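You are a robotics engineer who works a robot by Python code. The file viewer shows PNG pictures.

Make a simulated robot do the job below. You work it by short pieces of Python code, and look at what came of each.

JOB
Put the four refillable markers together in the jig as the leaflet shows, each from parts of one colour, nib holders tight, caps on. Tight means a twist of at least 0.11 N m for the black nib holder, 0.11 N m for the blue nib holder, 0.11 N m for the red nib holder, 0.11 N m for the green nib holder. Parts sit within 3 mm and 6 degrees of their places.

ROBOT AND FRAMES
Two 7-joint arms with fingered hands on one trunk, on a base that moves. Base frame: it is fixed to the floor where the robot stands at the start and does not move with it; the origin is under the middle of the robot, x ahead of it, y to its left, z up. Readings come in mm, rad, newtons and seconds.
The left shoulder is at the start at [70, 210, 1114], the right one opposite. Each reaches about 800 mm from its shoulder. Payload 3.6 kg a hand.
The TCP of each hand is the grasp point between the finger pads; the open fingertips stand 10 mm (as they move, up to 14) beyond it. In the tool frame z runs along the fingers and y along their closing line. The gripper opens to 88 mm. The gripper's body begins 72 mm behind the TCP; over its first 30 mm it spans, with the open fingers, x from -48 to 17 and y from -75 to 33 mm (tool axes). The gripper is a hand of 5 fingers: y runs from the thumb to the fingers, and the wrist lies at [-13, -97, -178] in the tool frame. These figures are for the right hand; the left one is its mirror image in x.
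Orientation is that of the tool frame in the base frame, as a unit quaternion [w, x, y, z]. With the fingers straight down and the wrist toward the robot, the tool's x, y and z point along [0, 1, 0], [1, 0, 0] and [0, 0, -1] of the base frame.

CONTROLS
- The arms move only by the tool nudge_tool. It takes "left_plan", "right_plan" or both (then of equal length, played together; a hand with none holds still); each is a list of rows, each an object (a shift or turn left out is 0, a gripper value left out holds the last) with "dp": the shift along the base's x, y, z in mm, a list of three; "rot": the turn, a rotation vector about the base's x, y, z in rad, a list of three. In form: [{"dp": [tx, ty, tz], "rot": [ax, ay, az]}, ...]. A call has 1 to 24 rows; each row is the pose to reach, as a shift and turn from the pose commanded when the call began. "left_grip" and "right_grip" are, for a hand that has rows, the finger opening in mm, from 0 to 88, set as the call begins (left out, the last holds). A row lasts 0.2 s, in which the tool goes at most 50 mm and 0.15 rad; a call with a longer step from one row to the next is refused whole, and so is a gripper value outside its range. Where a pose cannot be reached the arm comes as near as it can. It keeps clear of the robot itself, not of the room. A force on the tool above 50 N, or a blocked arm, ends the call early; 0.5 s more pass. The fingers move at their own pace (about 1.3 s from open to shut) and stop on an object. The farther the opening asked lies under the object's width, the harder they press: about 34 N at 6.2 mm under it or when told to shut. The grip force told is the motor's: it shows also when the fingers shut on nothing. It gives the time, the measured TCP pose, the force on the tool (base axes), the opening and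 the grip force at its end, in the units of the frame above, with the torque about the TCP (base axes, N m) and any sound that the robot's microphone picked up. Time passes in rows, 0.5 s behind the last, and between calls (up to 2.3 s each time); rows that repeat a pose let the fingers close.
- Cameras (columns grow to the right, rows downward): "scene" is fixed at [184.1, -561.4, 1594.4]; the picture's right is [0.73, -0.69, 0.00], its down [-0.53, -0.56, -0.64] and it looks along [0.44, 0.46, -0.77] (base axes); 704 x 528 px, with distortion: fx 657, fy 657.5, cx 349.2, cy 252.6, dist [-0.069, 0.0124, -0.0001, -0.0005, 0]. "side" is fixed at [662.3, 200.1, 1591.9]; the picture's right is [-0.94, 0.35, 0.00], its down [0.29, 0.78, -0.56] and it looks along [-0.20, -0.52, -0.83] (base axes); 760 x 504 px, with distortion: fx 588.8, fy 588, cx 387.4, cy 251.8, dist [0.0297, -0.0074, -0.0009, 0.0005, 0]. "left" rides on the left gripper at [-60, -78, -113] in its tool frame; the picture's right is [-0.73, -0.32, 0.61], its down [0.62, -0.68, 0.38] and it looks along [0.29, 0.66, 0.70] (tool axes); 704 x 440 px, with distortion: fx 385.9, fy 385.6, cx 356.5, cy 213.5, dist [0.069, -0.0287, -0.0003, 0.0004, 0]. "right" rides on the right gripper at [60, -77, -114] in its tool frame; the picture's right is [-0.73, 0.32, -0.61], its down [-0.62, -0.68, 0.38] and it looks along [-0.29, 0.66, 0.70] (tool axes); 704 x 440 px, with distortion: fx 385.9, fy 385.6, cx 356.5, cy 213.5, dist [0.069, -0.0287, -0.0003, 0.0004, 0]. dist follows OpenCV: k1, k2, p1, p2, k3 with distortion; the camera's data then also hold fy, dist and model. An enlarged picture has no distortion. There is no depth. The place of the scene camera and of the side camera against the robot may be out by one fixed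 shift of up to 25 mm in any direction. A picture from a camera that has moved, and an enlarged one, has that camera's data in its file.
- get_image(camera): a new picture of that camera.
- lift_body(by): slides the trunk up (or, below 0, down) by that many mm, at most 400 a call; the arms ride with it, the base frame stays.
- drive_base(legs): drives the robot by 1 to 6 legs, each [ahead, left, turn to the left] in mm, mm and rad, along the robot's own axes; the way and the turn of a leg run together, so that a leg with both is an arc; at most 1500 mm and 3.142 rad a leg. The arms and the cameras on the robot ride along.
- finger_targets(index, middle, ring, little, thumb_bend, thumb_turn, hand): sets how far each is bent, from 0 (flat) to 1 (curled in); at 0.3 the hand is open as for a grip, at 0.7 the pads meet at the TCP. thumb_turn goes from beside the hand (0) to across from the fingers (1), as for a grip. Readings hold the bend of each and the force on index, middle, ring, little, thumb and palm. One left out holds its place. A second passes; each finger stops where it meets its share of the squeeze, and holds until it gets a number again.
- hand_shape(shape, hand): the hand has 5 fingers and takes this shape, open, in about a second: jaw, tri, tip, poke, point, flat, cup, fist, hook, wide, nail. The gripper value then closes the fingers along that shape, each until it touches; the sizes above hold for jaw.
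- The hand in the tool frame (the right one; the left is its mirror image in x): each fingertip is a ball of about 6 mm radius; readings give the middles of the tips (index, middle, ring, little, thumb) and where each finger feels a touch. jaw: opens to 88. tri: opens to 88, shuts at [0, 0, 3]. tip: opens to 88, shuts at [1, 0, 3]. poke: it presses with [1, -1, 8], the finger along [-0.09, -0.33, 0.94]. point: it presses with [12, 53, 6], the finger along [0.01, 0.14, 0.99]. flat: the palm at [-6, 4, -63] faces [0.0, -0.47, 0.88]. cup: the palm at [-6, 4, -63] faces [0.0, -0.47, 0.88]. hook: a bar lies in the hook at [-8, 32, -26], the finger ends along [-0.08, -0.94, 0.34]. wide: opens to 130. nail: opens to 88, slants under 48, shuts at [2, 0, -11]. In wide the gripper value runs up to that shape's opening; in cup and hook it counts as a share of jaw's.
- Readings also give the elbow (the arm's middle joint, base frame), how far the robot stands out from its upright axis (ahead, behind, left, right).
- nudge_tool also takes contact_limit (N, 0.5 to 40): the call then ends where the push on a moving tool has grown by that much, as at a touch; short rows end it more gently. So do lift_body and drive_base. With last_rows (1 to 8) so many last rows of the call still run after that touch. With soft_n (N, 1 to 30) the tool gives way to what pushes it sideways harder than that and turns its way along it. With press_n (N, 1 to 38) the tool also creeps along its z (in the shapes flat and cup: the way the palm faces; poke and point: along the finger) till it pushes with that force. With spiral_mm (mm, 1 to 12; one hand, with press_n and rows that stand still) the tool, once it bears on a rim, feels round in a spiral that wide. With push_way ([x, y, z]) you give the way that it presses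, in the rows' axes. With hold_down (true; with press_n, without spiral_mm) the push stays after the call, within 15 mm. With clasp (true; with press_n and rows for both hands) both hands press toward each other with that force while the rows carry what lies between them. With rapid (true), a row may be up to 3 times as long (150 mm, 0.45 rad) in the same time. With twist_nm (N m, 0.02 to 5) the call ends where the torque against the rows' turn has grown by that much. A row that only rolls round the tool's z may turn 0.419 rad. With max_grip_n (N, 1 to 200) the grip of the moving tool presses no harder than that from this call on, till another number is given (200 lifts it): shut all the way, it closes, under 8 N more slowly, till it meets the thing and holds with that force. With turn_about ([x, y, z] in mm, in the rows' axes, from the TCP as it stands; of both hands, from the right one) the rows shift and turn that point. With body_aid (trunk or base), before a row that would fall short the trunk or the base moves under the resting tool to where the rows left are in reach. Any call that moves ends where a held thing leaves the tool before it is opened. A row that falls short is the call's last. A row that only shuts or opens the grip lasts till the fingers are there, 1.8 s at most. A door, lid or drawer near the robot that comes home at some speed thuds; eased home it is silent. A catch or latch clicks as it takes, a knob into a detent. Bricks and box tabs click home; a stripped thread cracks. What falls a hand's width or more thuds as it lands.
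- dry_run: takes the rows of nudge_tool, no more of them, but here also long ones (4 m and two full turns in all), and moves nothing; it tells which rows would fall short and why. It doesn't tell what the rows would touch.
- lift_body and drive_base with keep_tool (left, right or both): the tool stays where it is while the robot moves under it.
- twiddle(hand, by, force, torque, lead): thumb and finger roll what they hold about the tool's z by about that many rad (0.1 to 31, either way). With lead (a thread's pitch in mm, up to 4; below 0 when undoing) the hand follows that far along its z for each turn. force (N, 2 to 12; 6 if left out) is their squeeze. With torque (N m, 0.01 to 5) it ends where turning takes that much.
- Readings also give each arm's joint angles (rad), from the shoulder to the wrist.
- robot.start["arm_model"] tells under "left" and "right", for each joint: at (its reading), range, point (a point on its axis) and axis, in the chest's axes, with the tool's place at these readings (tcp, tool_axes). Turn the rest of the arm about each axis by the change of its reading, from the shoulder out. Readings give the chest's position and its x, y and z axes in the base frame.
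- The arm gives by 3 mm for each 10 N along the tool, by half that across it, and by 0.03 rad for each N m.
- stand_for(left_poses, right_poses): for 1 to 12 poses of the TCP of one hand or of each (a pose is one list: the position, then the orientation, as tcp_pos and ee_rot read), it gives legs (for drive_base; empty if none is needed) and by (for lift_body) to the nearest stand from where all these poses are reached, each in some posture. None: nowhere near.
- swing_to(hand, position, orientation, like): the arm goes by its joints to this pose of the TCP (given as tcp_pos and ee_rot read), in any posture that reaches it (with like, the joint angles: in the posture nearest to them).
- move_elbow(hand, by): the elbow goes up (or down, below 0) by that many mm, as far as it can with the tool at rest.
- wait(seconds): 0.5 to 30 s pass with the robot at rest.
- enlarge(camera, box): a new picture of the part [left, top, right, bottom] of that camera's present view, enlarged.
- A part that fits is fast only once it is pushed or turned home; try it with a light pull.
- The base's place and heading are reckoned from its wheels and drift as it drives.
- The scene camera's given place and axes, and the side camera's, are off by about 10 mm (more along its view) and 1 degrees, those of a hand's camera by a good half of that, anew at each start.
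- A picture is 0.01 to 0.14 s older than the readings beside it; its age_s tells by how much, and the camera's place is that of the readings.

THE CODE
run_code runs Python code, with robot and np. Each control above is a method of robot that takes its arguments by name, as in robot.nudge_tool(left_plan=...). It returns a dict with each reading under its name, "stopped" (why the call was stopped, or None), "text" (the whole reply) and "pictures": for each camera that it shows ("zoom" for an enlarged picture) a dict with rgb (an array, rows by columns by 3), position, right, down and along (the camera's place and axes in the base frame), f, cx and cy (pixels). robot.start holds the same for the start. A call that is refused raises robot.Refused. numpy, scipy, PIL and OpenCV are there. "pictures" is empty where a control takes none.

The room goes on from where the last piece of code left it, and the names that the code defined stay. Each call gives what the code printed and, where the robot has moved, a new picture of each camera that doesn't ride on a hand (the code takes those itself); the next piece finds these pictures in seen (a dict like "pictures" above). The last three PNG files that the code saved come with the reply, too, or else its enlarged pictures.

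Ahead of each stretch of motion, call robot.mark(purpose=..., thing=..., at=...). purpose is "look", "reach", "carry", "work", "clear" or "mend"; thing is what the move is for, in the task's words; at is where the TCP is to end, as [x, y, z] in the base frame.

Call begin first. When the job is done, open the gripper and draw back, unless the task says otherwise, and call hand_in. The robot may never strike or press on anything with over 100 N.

Request:
begin()

```text
The code runs in /workdir/runs/start0.
time_s: 0.0
left_tcp_pos: [512.1, -46.3, 1198.9]
left_ee_rot: [-0.001, 0.707, 0.708, 0.0]
left_force: [0.2, 0.8, -0.2]
left_wrist_torque: [-0.04, 0.02, 0.01]
left_finger_gap: 87.8
left_grip_force: 0.0
left_shape: jaw
left_bend: [0.3, 0.3, 0.3, 0.3, 0.3, 0.97]
left_finger forces: [0.0, 0.1, 0.0, 0.0, 0.0, 0.0]
left_fingertips: [[-4.8, 48.7, 2.3], [9.5, 49.4, 2.7], [23.5, 49.6, 0.0], [35.6, 48.2, -16.4], [0.6, -49.7, 1.2]]
left_joint angles: [2.382, 0.15, -1.791, 1.398, 1.768, -1.41, 1.215]
left_elbow: [286.5, 229.2, 1330.3]
right_tcp_pos: [350.9, -448.0, 1039.6]
right_ee_rot: [-0.001, 0.707, 0.707, 0.001]
right_force: [0.6, -0.7, -0.3]
right_wrist_torque: [-0.02, 0.0, -0.01]
right_finger_gap: 87.6
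right_grip_force: 0.1
right_shape: jaw
right_bend: [0.3, 0.3, 0.3, 0.3, 0.3, 0.97]
right_finger forces: [0.1, 0.1, 0.1, 0.0, 0.1, 0.0]
right_fingertips: [[5.2, 49.3, 2.6], [-8.8, 50.2, 2.8], [-23.5, 50.5, 0.3], [-36.3, 47.4, -15.8], [0.3, -50.6, 1.0]]
right_joint angles: [-1.159, 1.218, 1.655, 2.192, 1.557, -1.412, 0.272]
right_elbow: [-1.5, -508.3, 1084.6]
trunk travel left (down, up): [-650.0, 290.0]
robot x, y, heading: [-1.9, -0.1, -0.003]
stands out: [576.0, 267.0, 293.0, 568.0]
chest position: [2.1, -1.7, 1113.7]
chest axes: [[1.0, 0.0, -0.0018], [0.0, 1.0, 0.0017], [0.0018, -0.0017, 1.0]]
at 0 s; pictures: scene, side
```

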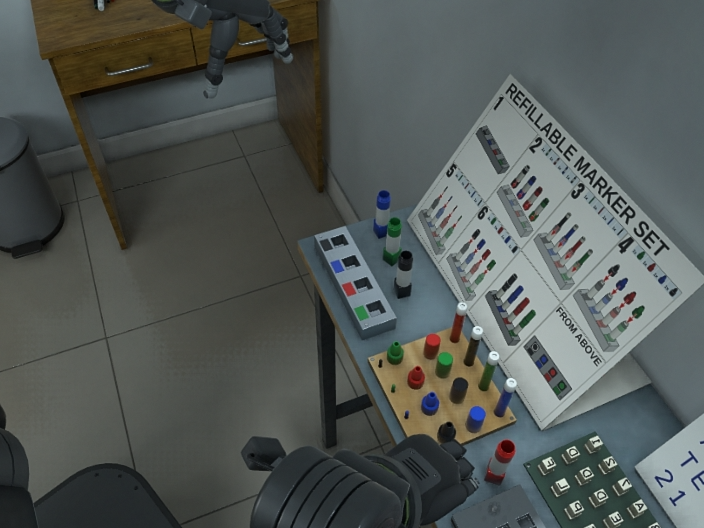

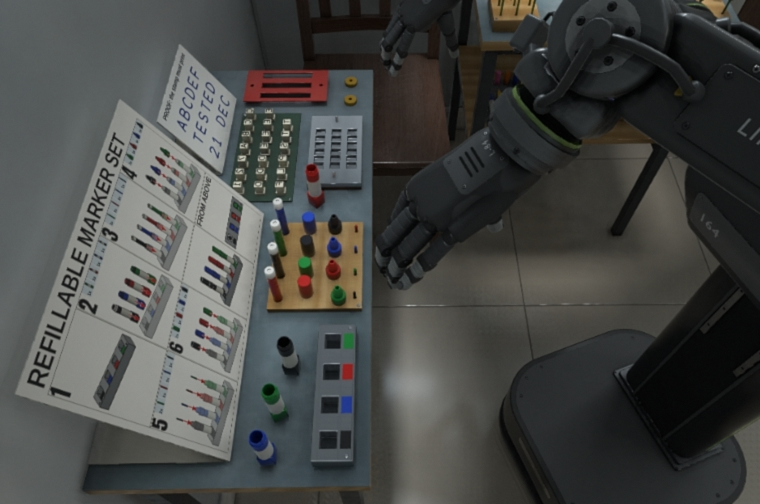

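```python
from PIL import Image
import cv2, json
print({k:(v if k not in('pictures',) else None) for k,v in robot.start.items() if k not in ('text',)})
def zoom(cam,box,name=None):
    r=robot.enlarge(camera=cam,box=box)
    p=r['pictures']['zoom']
    if name: Image.fromarray(p['rgb']).save(name)
    return p
p=zoom('scene',[400,60,704,440],'a.png')
print({k:v for k,v in p.items() if k!='rgb'},p['rgb'].shape)
p=zoom('side',[10,90,280,470],'b.png')
p=zoom('side',[230,150,400,480],'c.png')
```

```text
{'stopped': None, 'time_s': 0.0, 'left_tcp_pos': [512.1, -46.3, 1198.9], 'left_ee_rot': [-0.001, 0.707, 0.708, 0.0], 'left_force': [0.2, 0.8, -0.2], 'left_wrist_torque': [-0.04, 0.02, 0.01], 'left_finger_gap': 87.8, 'left_grip_force': 0.0, 'left_shape': 'jaw', 'left_bend': [0.3, 0.3, 0.3, 0.3, 0.3, 0.97], 'left_finger forces': [0.0, 0.1, 0.0, 0.0, 0.0, 0.0], 'left_fingertips': [[-4.8, 48.7, 2.3], [9.5, 49.4, 2.7], [23.5, 49.6, 0.0], [35.6, 48.2, -16.4], [0.6, -49.7, 1.2]], 'left_joint angles': [2.382, 0.15, -1.791, 1.398, 1.768, -1.41, 1.215], 'left_elbow': [286.5, 229.2, 1330.3], 'right_tcp_pos': [350.9, -448.0, 1039.6], 'right_ee_rot': [-0.001, 0.707, 0.707, 0.001], 'right_force': [0.6, -0.7, -0.3], 'right_wrist_torque': [-0.02, 0.0, -0.01], 'right_finger_gap': 87.6, 'right_grip_force': 0.1, 'right_shape': 'jaw', 'right_bend': [0.3, 0.3, 0.3, 0.3, 0.3, 0.97], 'right_finger forces': [0.1, 0.1, 0.1, 0.0, 0.1, 0.0], 'right_fingertips': [[5.2, 49.3, 2.6], [-8.8, 50.2, 2.8], [-23.5, 50.5, 0.3], [-36.3, 47.4, -15.8], [0.3, -50.6, 1.0]], 'right_joint angles': [-1.159, 1.218, 1.655, 2.192, 1.557, -1.412, 0.272], 'right_elbow': [-1.5, -508.3, 1084.6], 'trunk travel left (down, up)': [-650.0, 290.0], 'robot x, y, heading': [-1.9, -0.1, -0.003], 'stands out': [576.0, 267.0, 293.0, 568.0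], 'chest position': [2.1, -1.7, 1113.7], 'chest axes': [[1.0, 0.0, -0.0018], [0.0, 1.0, 0.0017], [0.0018, -0.0017, 1.0]], 'pictures': None, 'arm_model': {'left': {'at': [2.38272, 0.15045, -1.79071, 1.39749, 1.76802, -1.41005, 1.2144], 'range': [[-1.15192, 2.96706], [-0.40143, 2.56563], [-2.56563, 2.56563], [0.03491, 2.51327], [-2.86234, 2.86234], [-1.41372, 1.41372], [-3.00197, 3.00197]], 'point': [[68.0, 144.3, 0.0], [68.0, 212.2, -0.1], [130.5, 226.1, 66.0], [283.9, 230.5, 219.1], [336.7, 153.5, 247.6], [410.4, -29.6, 263.9], [443.6, -29.7, 220.1]], 'axis': [[0.0, -1.0, 0.0017], [-0.7269, 0.0012, 0.6868], [-0.679, -0.1511, -0.7184], [0.6869, 0.2145, -0.6943], [-0.3722, 0.9245, -0.0826], [-0.7467, -0.3511, -0.5649], [-0.6037, 0.0013, 0.7972]], 'slides': [False, False, False, False, False, False, False], 'tcp': [507.7, -42.5, 86.4], 'tool_axes': [[-0.0011, 1.0, -0.0024], [1.0, 0.0011, 0.0024], [0.0024, -0.0024, -1.0]]}, 'right': {'at': [-1.1589, 1.21754, 1.6544, 2.19283, 1.55614, -1.41232, 0.27297], 'range': [[-1.15192, 2.96706], [-0.40143, 2.56563], [-2.56563, 2.56563], [0.03491, 2.51327], [-2.86234, 2.86234], [-1.41372, 1.41372], [-3.00197, 3.00197]], 'point': [[68.0, -140.4, 0.5], [68.0, -208.4, 0.6], [38.9, -294.7, -12.0], [-5.2, -506.3, -28.3], [80.8, -509.4, 17.8], [249.7, -456.4, 106.6], [282.9, -456.5, 62.7]], 'axis': [[0.0, -1.0, 0.0017], [-0.4019, 0.0016, 0.9157], [-0.3167, -0.9385, -0.1374], [-0.4723, 0.0304, 0.8809], [0.8531, 0.2674, 0.4481], [0.215, -0.9626, 0.1651], [0.6041, -0.0017, -0.7969]], 'slides': [False, False, False, False, False, False, False], 'tcp': [347.1, -444.2, -71.0], 'tool_axes': [[-0.0002, 1.0, -0.0024], [1.0, 0.0002, 0.0029], [0.0029, -0.0024, -1.0]]}}}
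{'position': array([ 184.1, -561.4, 1594.4]), 'right': array([ 0.7256, -0.6881,  0.    ]), 'down': array([-0.529 , -0.5579, -0.6395]), 'along': array([ 0.44  ,  0.464 , -0.7688]), 'f': 884.5, 'cx': 184.9, 'cy': 265.9, 'age_s': 0.122} (525, 704, 3)
at 0 s; pictures: a.png, b.png, c.png
```

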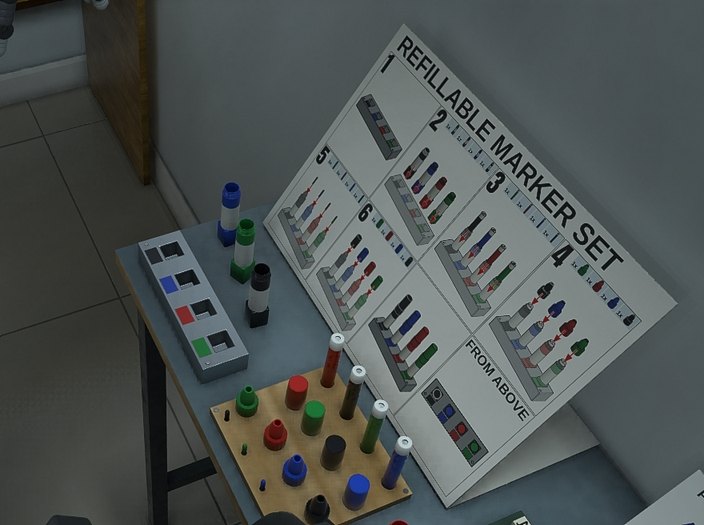

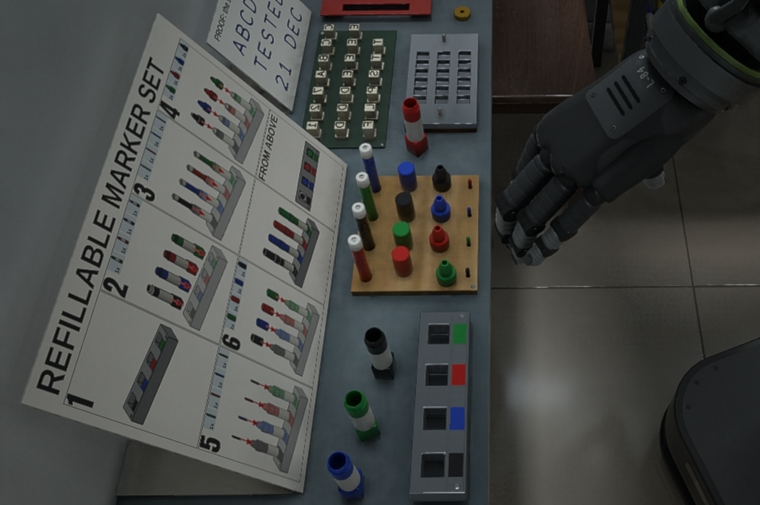

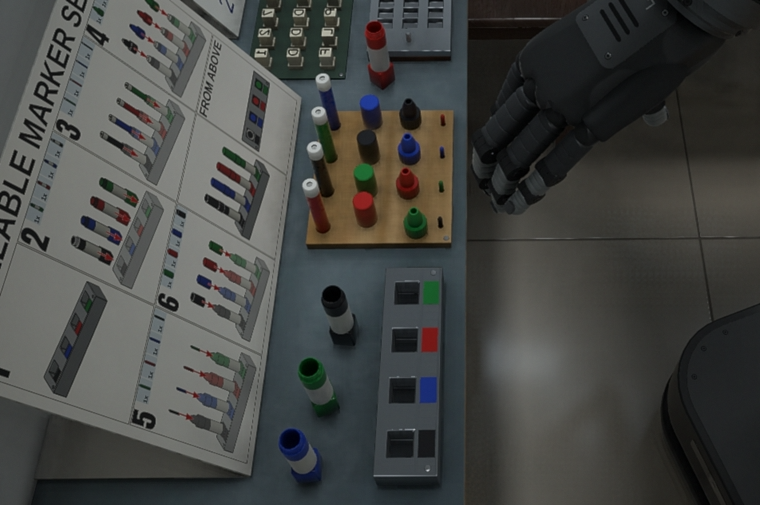

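```python
def zs(cam,box,rot=0):
    p=zoom(cam,box)
    im=Image.fromarray(p['rgb'])
    return im
a=zs('scene',[480,120,600,240]); b=zs('scene',[530,170,650,290]); c=zs('scene',[565,230,685,360])
for n,im in zip('abc',(a,b,c)):
    im=im.resize((im.width*3//2,im.height*3//2),Image.LANCZOS).rotate(40,expand=False,resample=Image.BICUBIC); im.point(lambda v:min(255,int(v*1.5))).save(n+'.png')
```

```text
at 0 s; pictures: a.png, b.png, c.png
```

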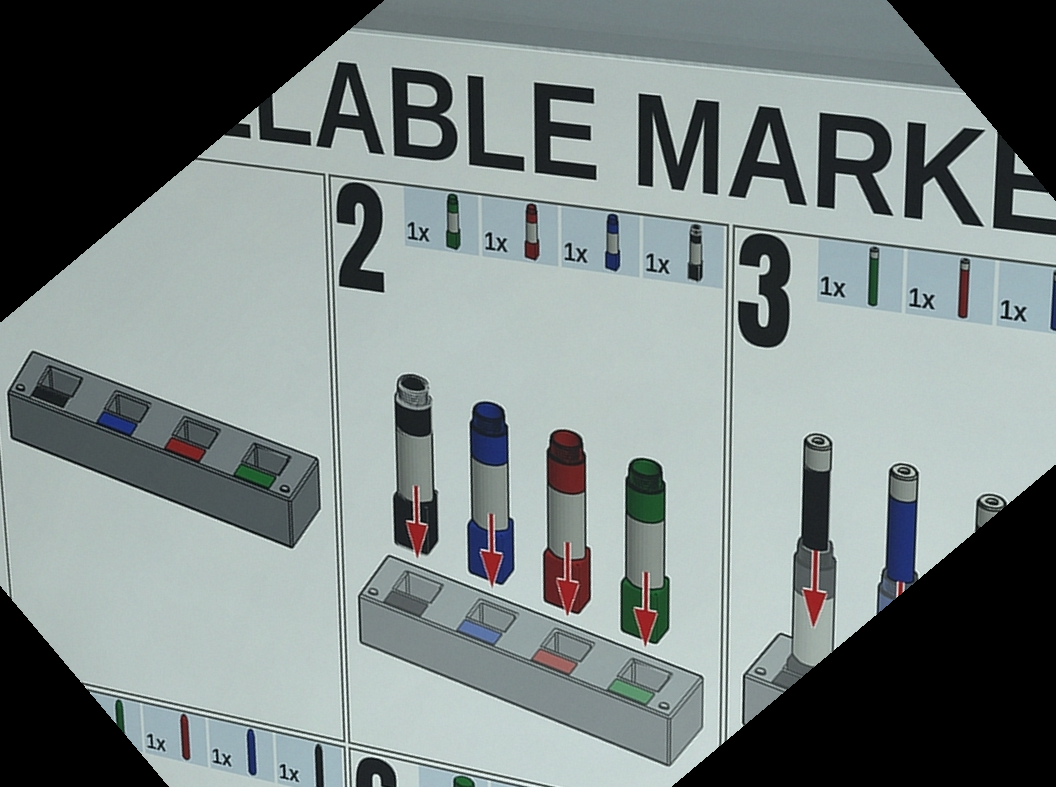

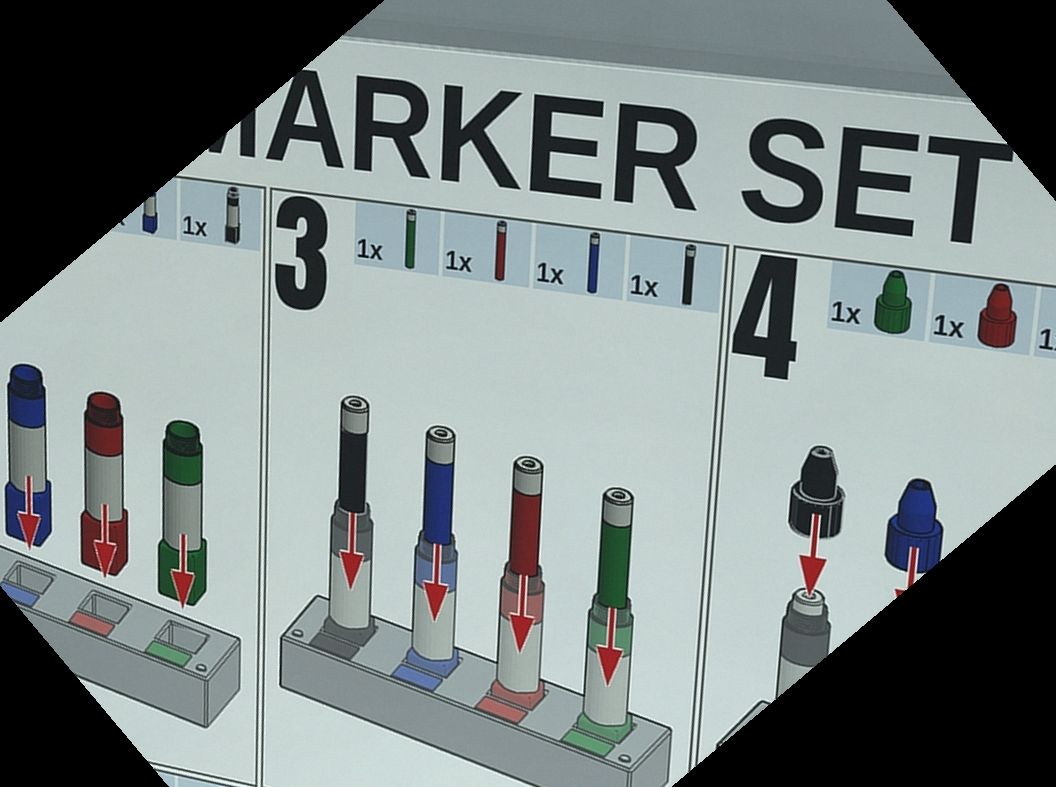

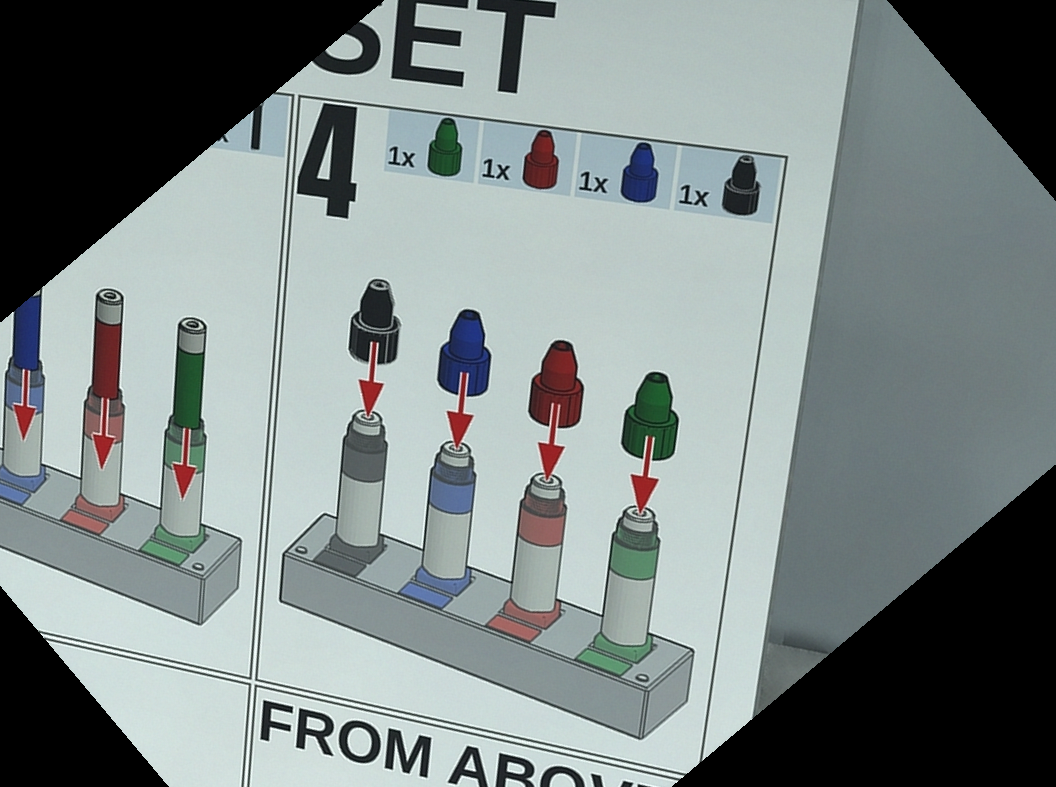

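```python
a=zs('scene',[400,150,510,260]); b=zs('scene',[430,200,540,310]); c=zs('scene',[470,270,610,410])
for n,im in zip('abc',(a,b,c)):
    im=im.resize((im.width*3//2,im.height*3//2),Image.LANCZOS).rotate(40,expand=False,resample=Image.BICUBIC); im.point(lambda v:min(255,int(v*1.5))).save(n+'.png')
```

```text
at 0 s; pictures: a.png, b.png, c.png
```

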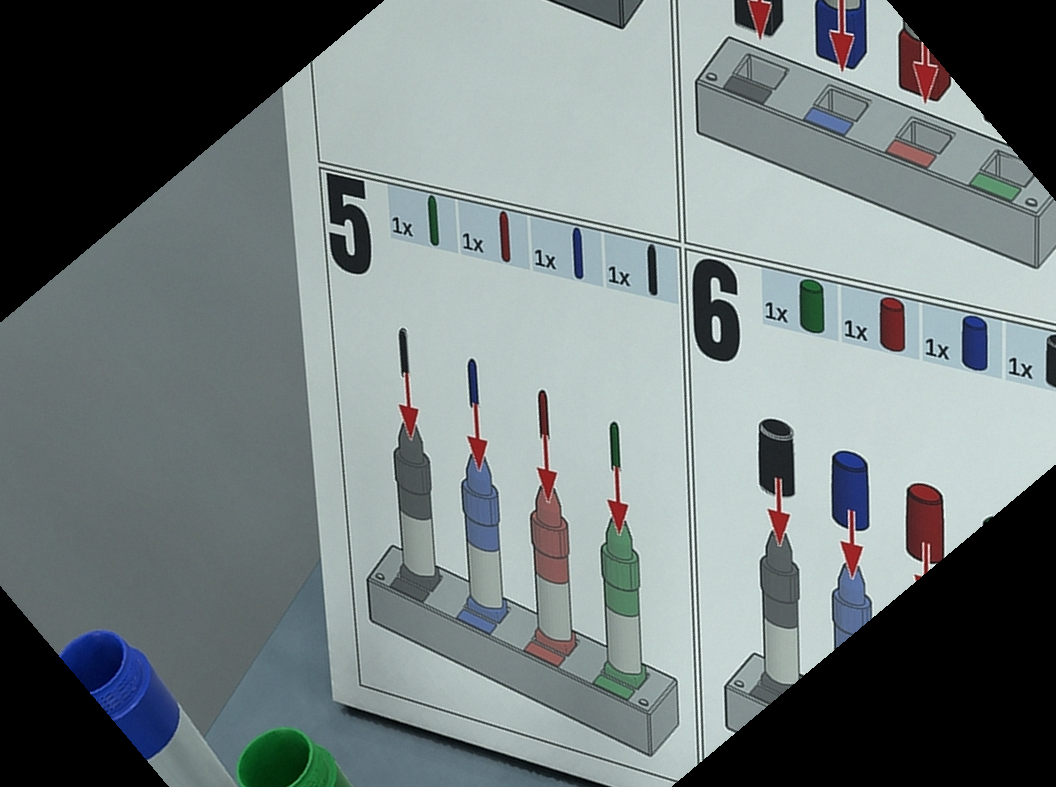

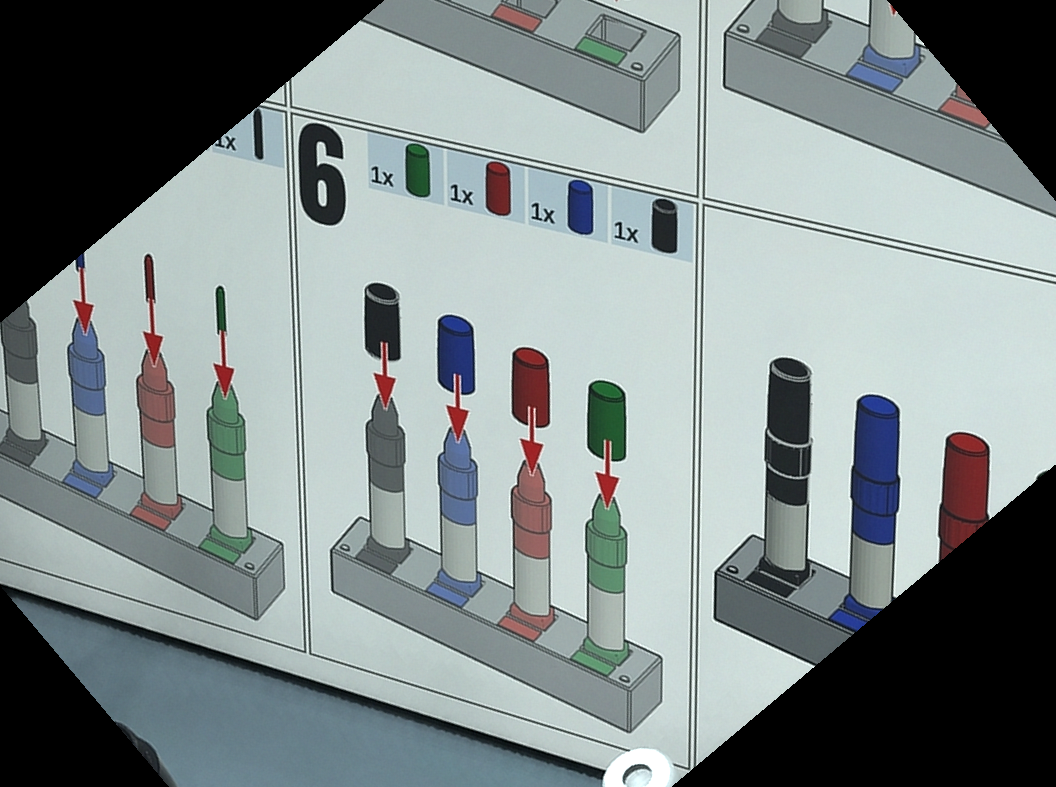

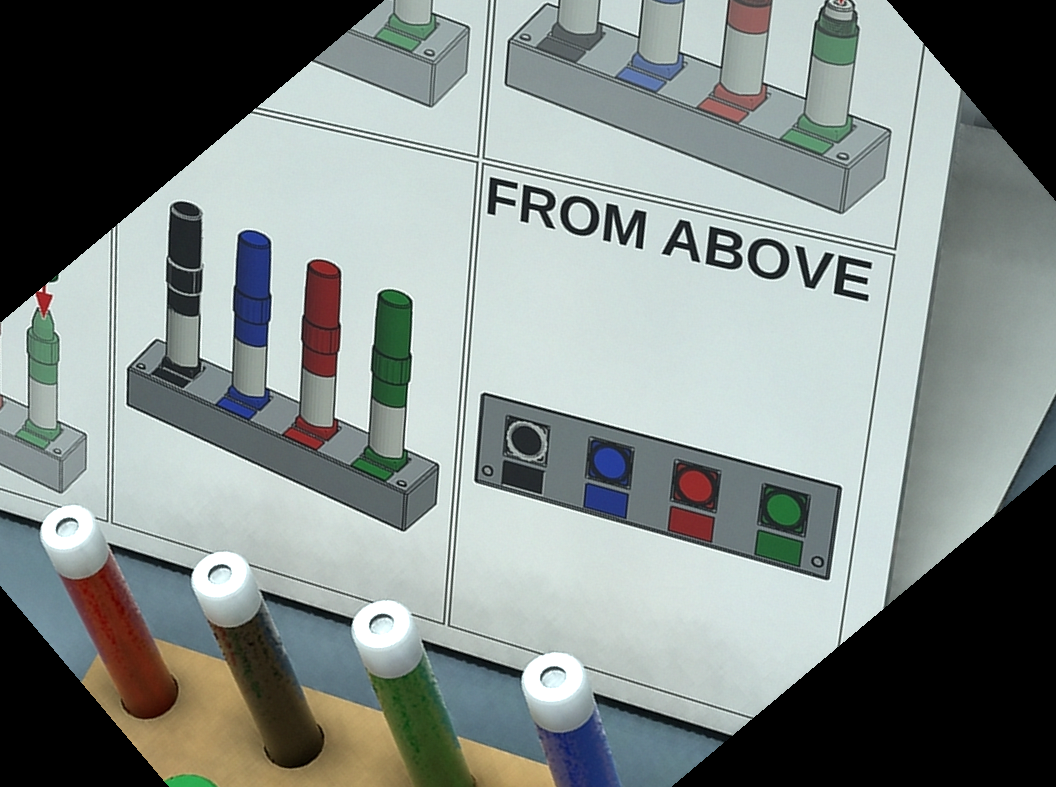

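```python
Z={}
def zsave(key,cam,box,name,gain=1.4):
    p=zoom(cam,box); Z[key]=p
    Image.fromarray(np.clip(p['rgb']*gain,0,255).astype(np.uint8)).save(name)
    print(key,p['rgb'].shape,{k:(np.round(v,4).tolist()) for k,v in p.items() if k!='rgb'})
    return p
zsave('sc_jig','scene',[290,180,450,345],'a.png')
zsave('sc_tray','scene',[360,295,540,495],'b.png')
zsave('si_jig','side',[235,315,375,480],'c.png')
```

```text
sc_jig (525, 704, 3) {'position': [184.1, -561.4, 1594.4], 'right': [0.7256, -0.6881, 0.0], 'down': [-0.529, -0.5579, -0.6395], 'along': [0.44, 0.464, -0.7688], 'f': 2085.4, 'cx': 285.6, 'cy': 230.7, 'age_s': 0.122}
sc_tray (525, 704, 3) {'position': [184.1, -561.4, 1594.4], 'right': [0.7256, -0.6881, 0.0], 'down': [-0.529, -0.5579, -0.6395], 'along': [0.44, 0.464, -0.7688], 'f': 1693.2, 'cx': 88.2, 'cy': -109.4, 'age_s': 0.122}
si_jig (505, 760, 3) {'position': [662.3, 200.1, 1591.9], 'right': [-0.9365, 0.3507, 0.0], 'down': [0.2909, 0.7769, -0.5584], 'along': [-0.1958, -0.5229, -0.8296], 'f': 1805.0, 'cx': 632.2, 'cy': -193.9, 'age_s': 0.109}
at 0 s; pictures: a.png, b.png, c.png
```

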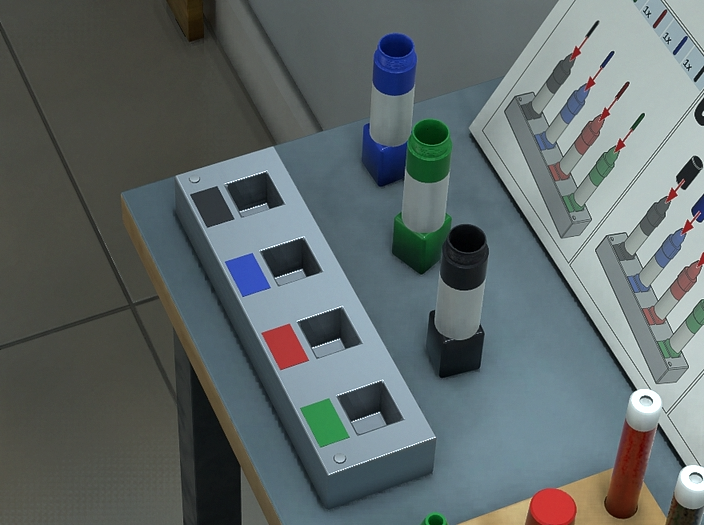

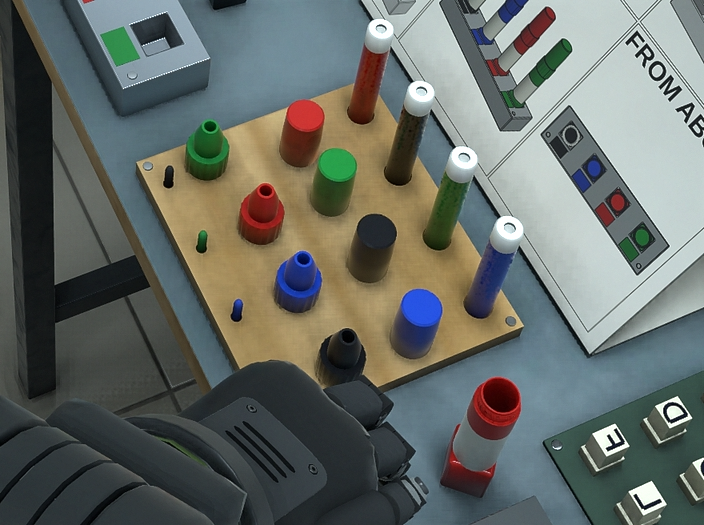

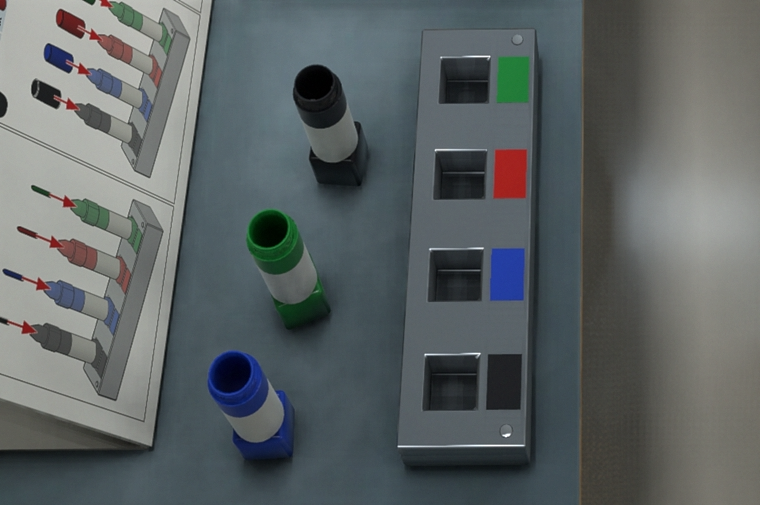

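```python
zsave('si_tray','side',[250,155,380,320],'a.png')
zsave('si_tray2','side',[255,210,375,315],'b.png')
zsave('sc_tray2','scene',[365,325,485,445],'c.png')
```

```text
si_tray (505, 760, 3) {'position': [662.3, 200.1, 1591.9], 'right': [-0.9365, 0.3507, 0.0], 'down': [0.2909, 0.7769, -0.5584], 'along': [-0.1958, -0.5229, -0.8296], 'f': 1798.8, 'cx': 600.9, 'cy': 295.7, 'age_s': 0.109}
si_tray2 (505, 760, 3) {'position': [662.3, 200.1, 1591.9], 'right': [-0.9365, 0.3507, 0.0], 'down': [0.2909, 0.7769, -0.5584], 'along': [-0.1958, -0.5229, -0.8296], 'f': 2825.3, 'cx': 727.1, 'cy': 200.6, 'age_s': 0.109}
sc_tray2 (525, 704, 3) {'position': [184.1, -561.4, 1594.4], 'right': [0.7256, -0.6881, 0.0], 'down': [-0.529, -0.5579, -0.6395], 'along': [0.44, 0.464, -0.7688], 'f': 2835.0, 'cx': 21.8, 'cy': -312.4, 'age_s': 0.122}
at 0 s; pictures: a.png, b.png, c.png
```

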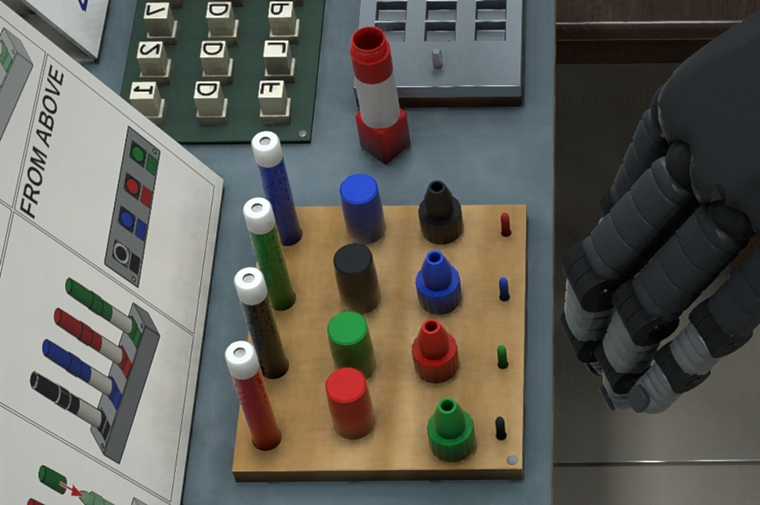

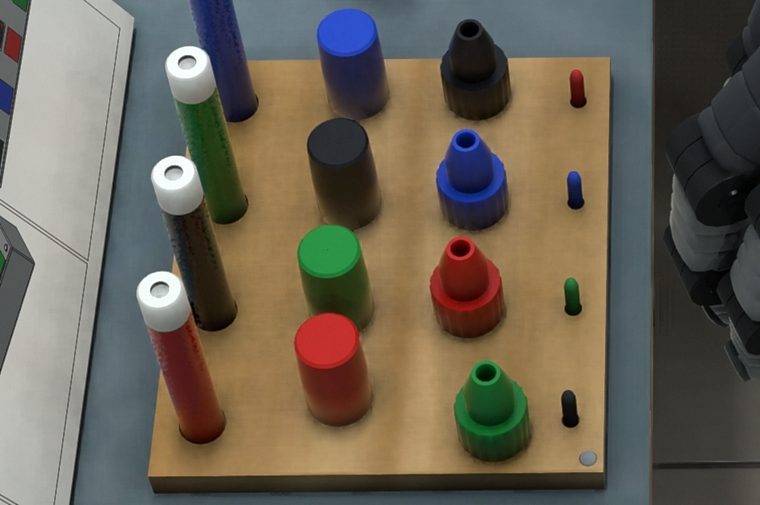

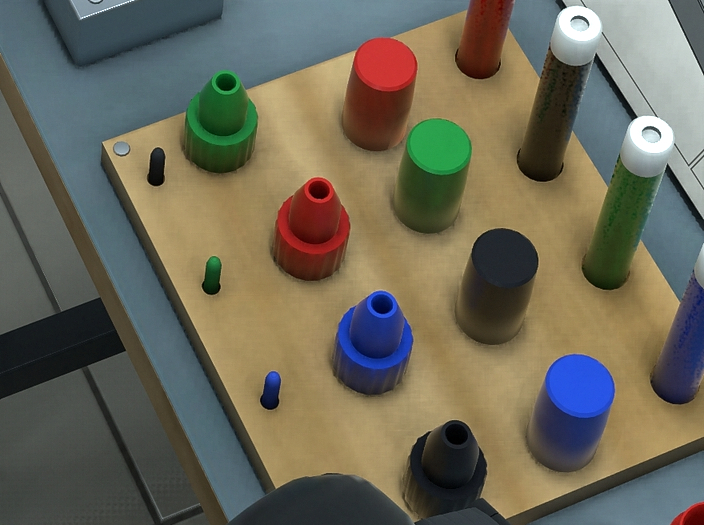

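```python
from scipy.spatial.transform import Rotation as Rot
np.set_printoptions(precision=2,suppress=True,linewidth=160)
def ray(p,uv):
    d=np.array(p['along'])+np.array(p['right'])*(uv[0]-p['cx'])/p['f']+np.array(p['down'])*(uv[1]-p['cy'])/p['f']
    return np.array(p['position'],float),d/np.linalg.norm(d)
def tri(rays):
    A=np.zeros((3,3));b=np.zeros(3)
    for o,d in rays:
        M=np.eye(3)-np.outer(d,d);A+=M;b+=M@o
    x=np.linalg.solve(A,b)
    return x,[float(np.linalg.norm(np.cross(x-o,d))) for o,d in rays]
def proj(p,X):
    v=np.array(X)-np.array(p['position']); z=v@np.array(p['along'])
    return np.array([p['cx']+p['f']*(v@np.array(p['right']))/z,p['cy']+p['f']*(v@np.array(p['down']))/z])
def onz(p,uv,z):
    o,d=ray(p,uv); return o+d*(z-o[2])/d[2]
C={
'jscrewK':[('sc_jig',(194,179.5)),('si_jig',(506,431))],
'jscrewG':[('sc_jig',(339,459)),('si_jig',(516.5,39.5))],
'jKn':[('sc_jig',(175,177)),('si_jig',(528,446))],
'jKf':[('sc_jig',(274,147)),('si_jig',(398,446))],
'jGf':[('sc_jig',(435,438)),('si_jig',(423,30))],
'jGn':[('sc_jig',(329,475)),('si_jig',(536,29))],
'barB':[('sc_jig',(396,45)),('si_jig',(232,372))],
'barG':[('sc_jig',(431,133)),('si_jig',(269,229))],
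'barK':[('sc_jig',(467,239)),('si_jig',(315,82))],
'barR':[('sc_tray',(498,395)),('si_tray',(368,39))],
'tscrew':[('sc_tray2',(121.5,149)),('si_tray2',(588,458))],
'holG':[('sc_tray2',(226,81)),('si_tray2',(486,372))],
'holR':[('sc_tray2',(319,188)),('si_tray2',(460,247))],
'holB':[('sc_tray2',(381,303)),('si_tray2',(466,140))],
'holK':[('sc_tray2',(456,433)),('si_tray2',(470,29))],
'capR':[('sc_tray2',(386,64)),('si_tray2',(328,340))],
'capG':[('sc_tray2',(439,146)),('si_tray2',(329,250))],
'capK':[('sc_tray2',(505,257)),('si_tray2',(339,142))],
'capB':[('sc_tray2',(580,385)),('si_tray2',(348,32))],
'carK':[('sc_tray2',(579,23)),('si_tray2',(174,174))],
'carG':[('sc_tray2',(651,134)),('si_tray2',(187,63))],
'carR':[('sc_tray',(379,28)),('si_tray2',(160,290))],
'carB':[('sc_tray',(508,228)),('si_tray',(266,142))],
'nibK':[('sc_tray2',(158,152)),('si_tray2',(568.5,395))],
'nibG':[('sc_tray2',(214,260)),('si_tray2',(571.5,282))],
'nibB':[('sc_tray2',(273,376)),('si_tray2',(573.5,175))],
'tcorner':[('sc_tray2',(103,142)),('si_tray2',(604,473))],
'tcorner2':[('sc_tray',(523,326)),('si_tray',(300,205))],
}
for k,v in C.items():
    x,e=tri([ray(Z[a],uv) for a,uv in v]); print(k,x,np.round(e,2))
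```

```text
jscrewK [637.32 -17.85 787.15] [2.01 2.01]
jscrewG [ 571.91 -193.43  789.72] [3.75 3.75]
jKn [631.01  -9.06 786.49] [1.22 1.22]
jKf [683.37 -28.7  785.73] [1.86 1.86]
jGf [ 613.34 -215.12  788.29] [3.92 3.92]
jGn [ 561.74 -196.1   789.59] [2.89 2.89]
barB [736.56 -62.52 849.17] [2.27 2.27]
barG [ 706.91 -116.34  849.06] [2.88 2.88]
barK [ 670.35 -175.1   850.77] [3.25 3.25]
barR [ 543.42 -462.94  854.42] [6.24 6.24]
tscrew [ 544.66 -234.48  772.58] [3.67 3.67]
holG [ 570.39 -255.03  810.71] [3.75 3.75]
holR [ 563.51 -302.68  811.36] [4.26 4.26]
holB [ 548.34 -342.82  811.32] [4.66 4.66]
holK [ 532.76 -386.61  811.96] [4.87 4.87]
capR [ 614.17 -285.42  808.44] [3.97 3.97]
capG [ 603.84 -317.9   809.02] [4.57 4.57]
capK [ 588.64 -358.13  809.66] [4.64 4.64]
capB [ 572.44 -401.56  809.86] [5.01 5.01]
carK [ 644.96 -332.73  853.71] [4.68 4.68]
carG [ 629.9  -373.2   854.23] [5.03 5.03]
carR [ 659.69 -291.94  853.81] [4.74 4.74]
carB [ 614.41 -413.15  854.28] [5.42 5.42]
nibK [ 545.35 -250.03  789.09] [3.68 3.68]
nibG [ 530.28 -290.26  790.08] [3.99 3.99]
nibB [ 515.26 -330.68  790.38] [4.53 4.53]
tcorner [ 541.87 -227.92  772.04] [3.19 3.19]
tcorner2 [ 610.24 -433.82  776.87] [3.46 3.46]
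at 0 s; pictures: none, as the robot has not moved
```

```python
H={}
for c,n in (('left','a.png'),('right','b.png')):
    r=robot.get_image(camera=c); p=r['pictures'][c]; H[c+'0']=p
    Image.fromarray(np.clip(p['rgb']*1.3,0,255).astype(np.uint8)).save(n)
    print({k:v for k,v in p.items() if k!='rgb'})
print(r['text'])
print([m for m in dir(robot) if not m.startswith('_')])
```

```text
{'position': array([ 435.5, -106.5, 1313.5]), 'right': array([-0.32, -0.73, -0.61]), 'down': array([-0.68,  0.62, -0.38]), 'along': array([ 0.65,  0.29, -0.7 ]), 'f': 385.9, 'cx': 356.5, 'cy': 213.5, 'fy': 385.6, 'dist': array([ 0.07, -0.03, -0.  ,  0.  ,  0.  ]), 'model': 'radial', 'age_s': 0.12}
{'position': array([ 273.6, -388.4, 1153.6]), 'right': array([ 0.32, -0.73,  0.61]), 'down': array([-0.68, -0.62, -0.38]), 'along': array([ 0.66, -0.29, -0.7 ]), 'f': 385.9, 'cx': 356.5, 'cy': 213.5, 'fy': 385.6, 'dist': array([ 0.07, -0.03, -0.  ,  0.  ,  0.  ]), 'model': 'radial', 'age_s': 0.105}
taken
['Refused', 'start']
at 0 s; pictures: a.png, b.png
```

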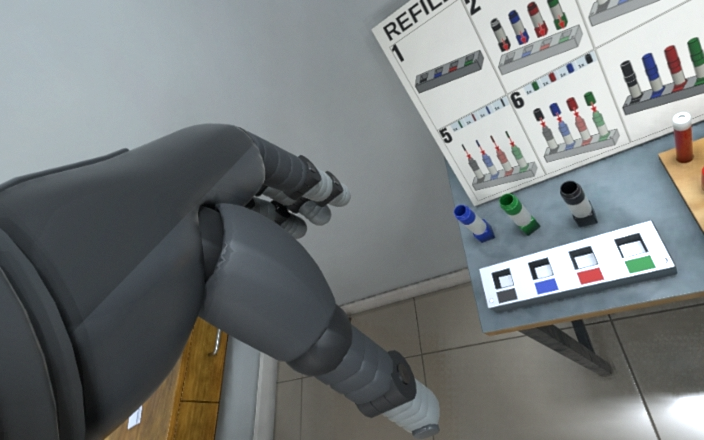

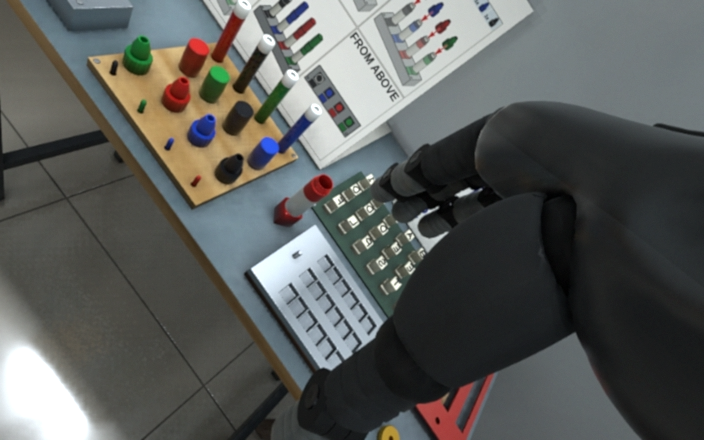

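```python
zsave('L_jig','left',[445,165,695,325],'a.png',1.0)
zsave('R_tray','right',[75,0,345,230],'b.png',1.3)
zsave('R_tray2','right',[80,20,260,135],'c.png',1.3)
```

```text
L_jig (442, 704, 3) {'position': [435.5, -106.5, 1313.5], 'right': [-0.324, -0.7259, -0.6067], 'down': [-0.6829, 0.6233, -0.381], 'along': [0.6548, 0.2908, -0.6976], 'f': 1072.3, 'cx': -223.9, 'cy': 134.1, 'age_s': 0.12}
R_tray (442, 704, 3) {'position': [273.6, -388.4, 1153.6], 'right': [0.3223, -0.7271, 0.6062], 'down': [-0.682, -0.6225, -0.384], 'along': [0.6565, -0.2896, -0.6965], 'f': 753.0, 'cx': 630.4, 'cy': 409.3, 'age_s': 0.105}
R_tray2 (442, 704, 3) {'position': [273.6, -388.4, 1153.6], 'right': [0.3223, -0.7271, 0.6062], 'down': [-0.682, -0.6225, -0.384], 'along': [0.6565, -0.2896, -0.6965], 'f': 1497.9, 'cx': 1058.1, 'cy': 738.0, 'age_s': 0.105}
at 0 s; pictures: a.png, b.png, c.png
```

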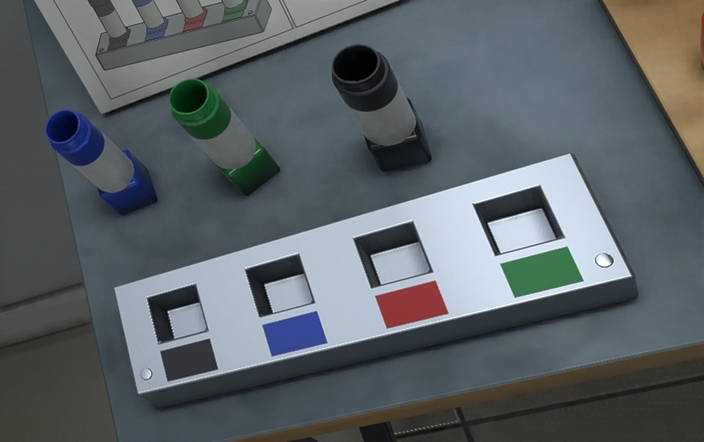

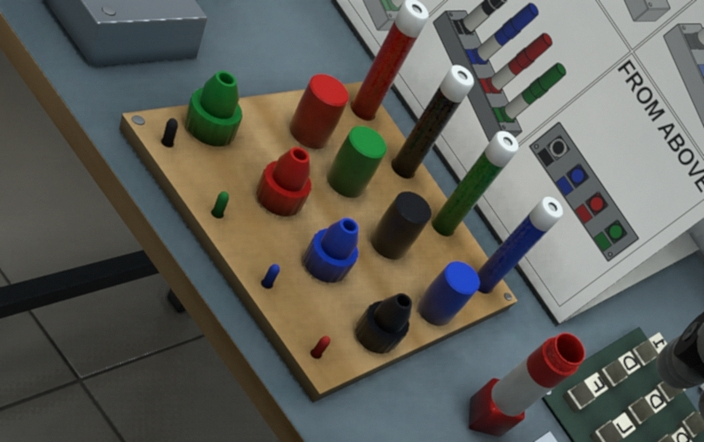

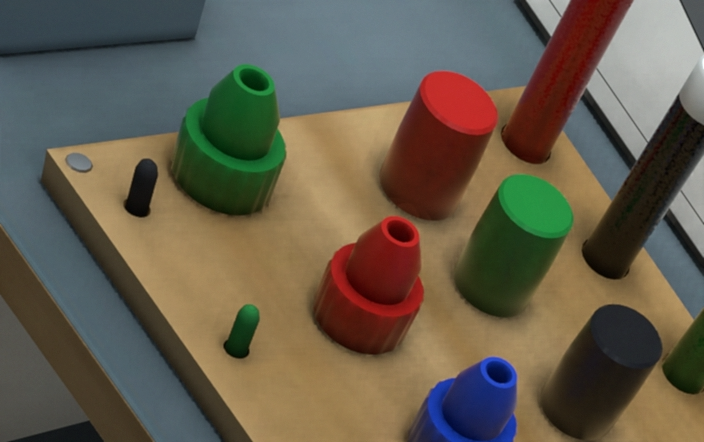

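```python
def Rq(q): return Rot.from_quat([q[1],q[2],q[3],q[0]]).as_matrix()
def tips(r,h): return np.array(r[h+'_tcp_pos'])+np.array(r[h+'_fingertips'])@Rq(r[h+'_ee_rot']).T
S=robot.start
def draw(p,pts,name,gain=1.8,rad=6):
    im=np.clip(p['rgb']*gain,0,255).astype(np.uint8).copy()
    for X in pts:
        uv=proj(p,X); z=(np.array(X)-p['position'])@p['along']
        cv2.circle(im,(int(round(uv[0])),int(round(uv[1]))),int(p['f']*rad/z),(255,255,0),1)
    Image.fromarray(im).save(name)
p=Z['sc_lh']=zoom('scene',[190,5,310,105]); draw(p,tips(S,'left'),'a.png')
p=Z['si_rh']=zoom('side',[365,10,485,90]); draw(p,tips(S,'right'),'b.png')
p=Z['si_lh']=zoom('side',[365,200,515,300]); draw(p,tips(S,'left'),'c.png')
```

```text
at 0 s; pictures: a.png, b.png, c.png
```

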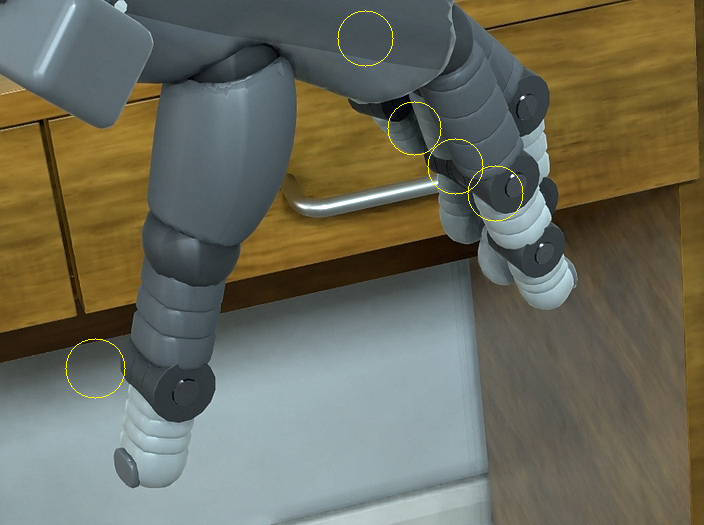

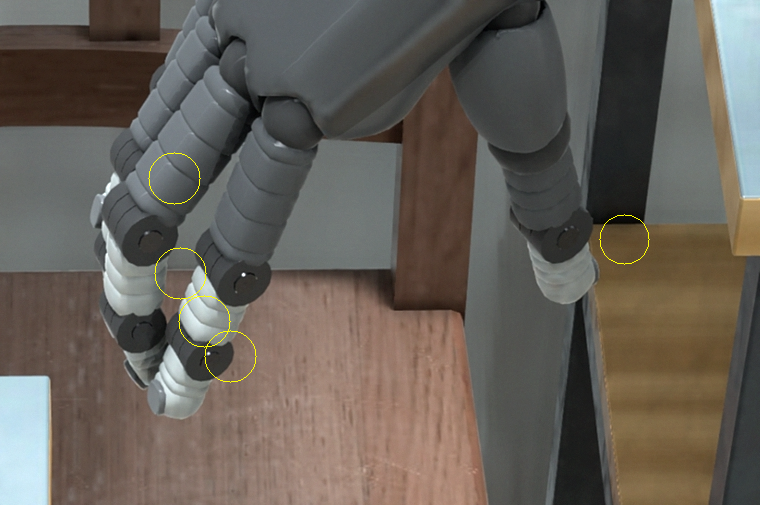

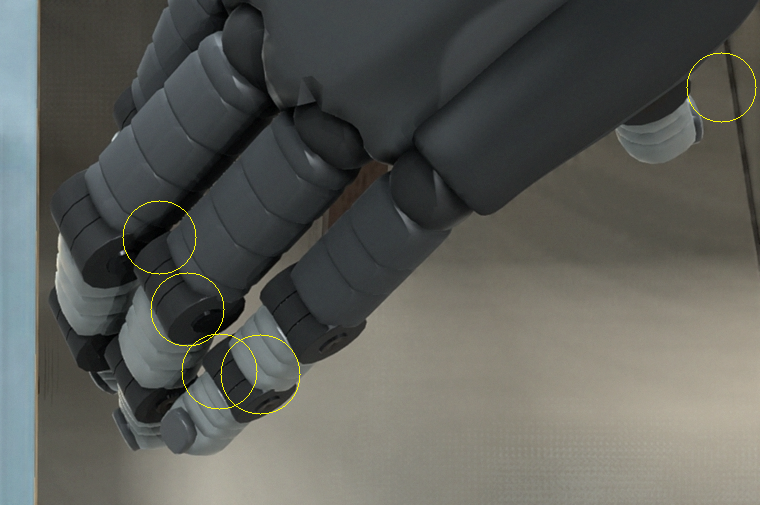

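```python
p=Z['L_own']=zoom('left',[230,140,520,440]); draw(p,tips(S,'left'),'a.png',1.3)
p=Z['R_own']=zoom('right',[200,140,490,440]); draw(p,tips(S,'right'),'b.png',2.2)
p=Z['L_own2']=zoom('left',[270,150,390,240]); draw(p,tips(S,'left'),'c.png',1.3)
```

```text
at 0 s; pictures: a.png, b.png, c.png
```

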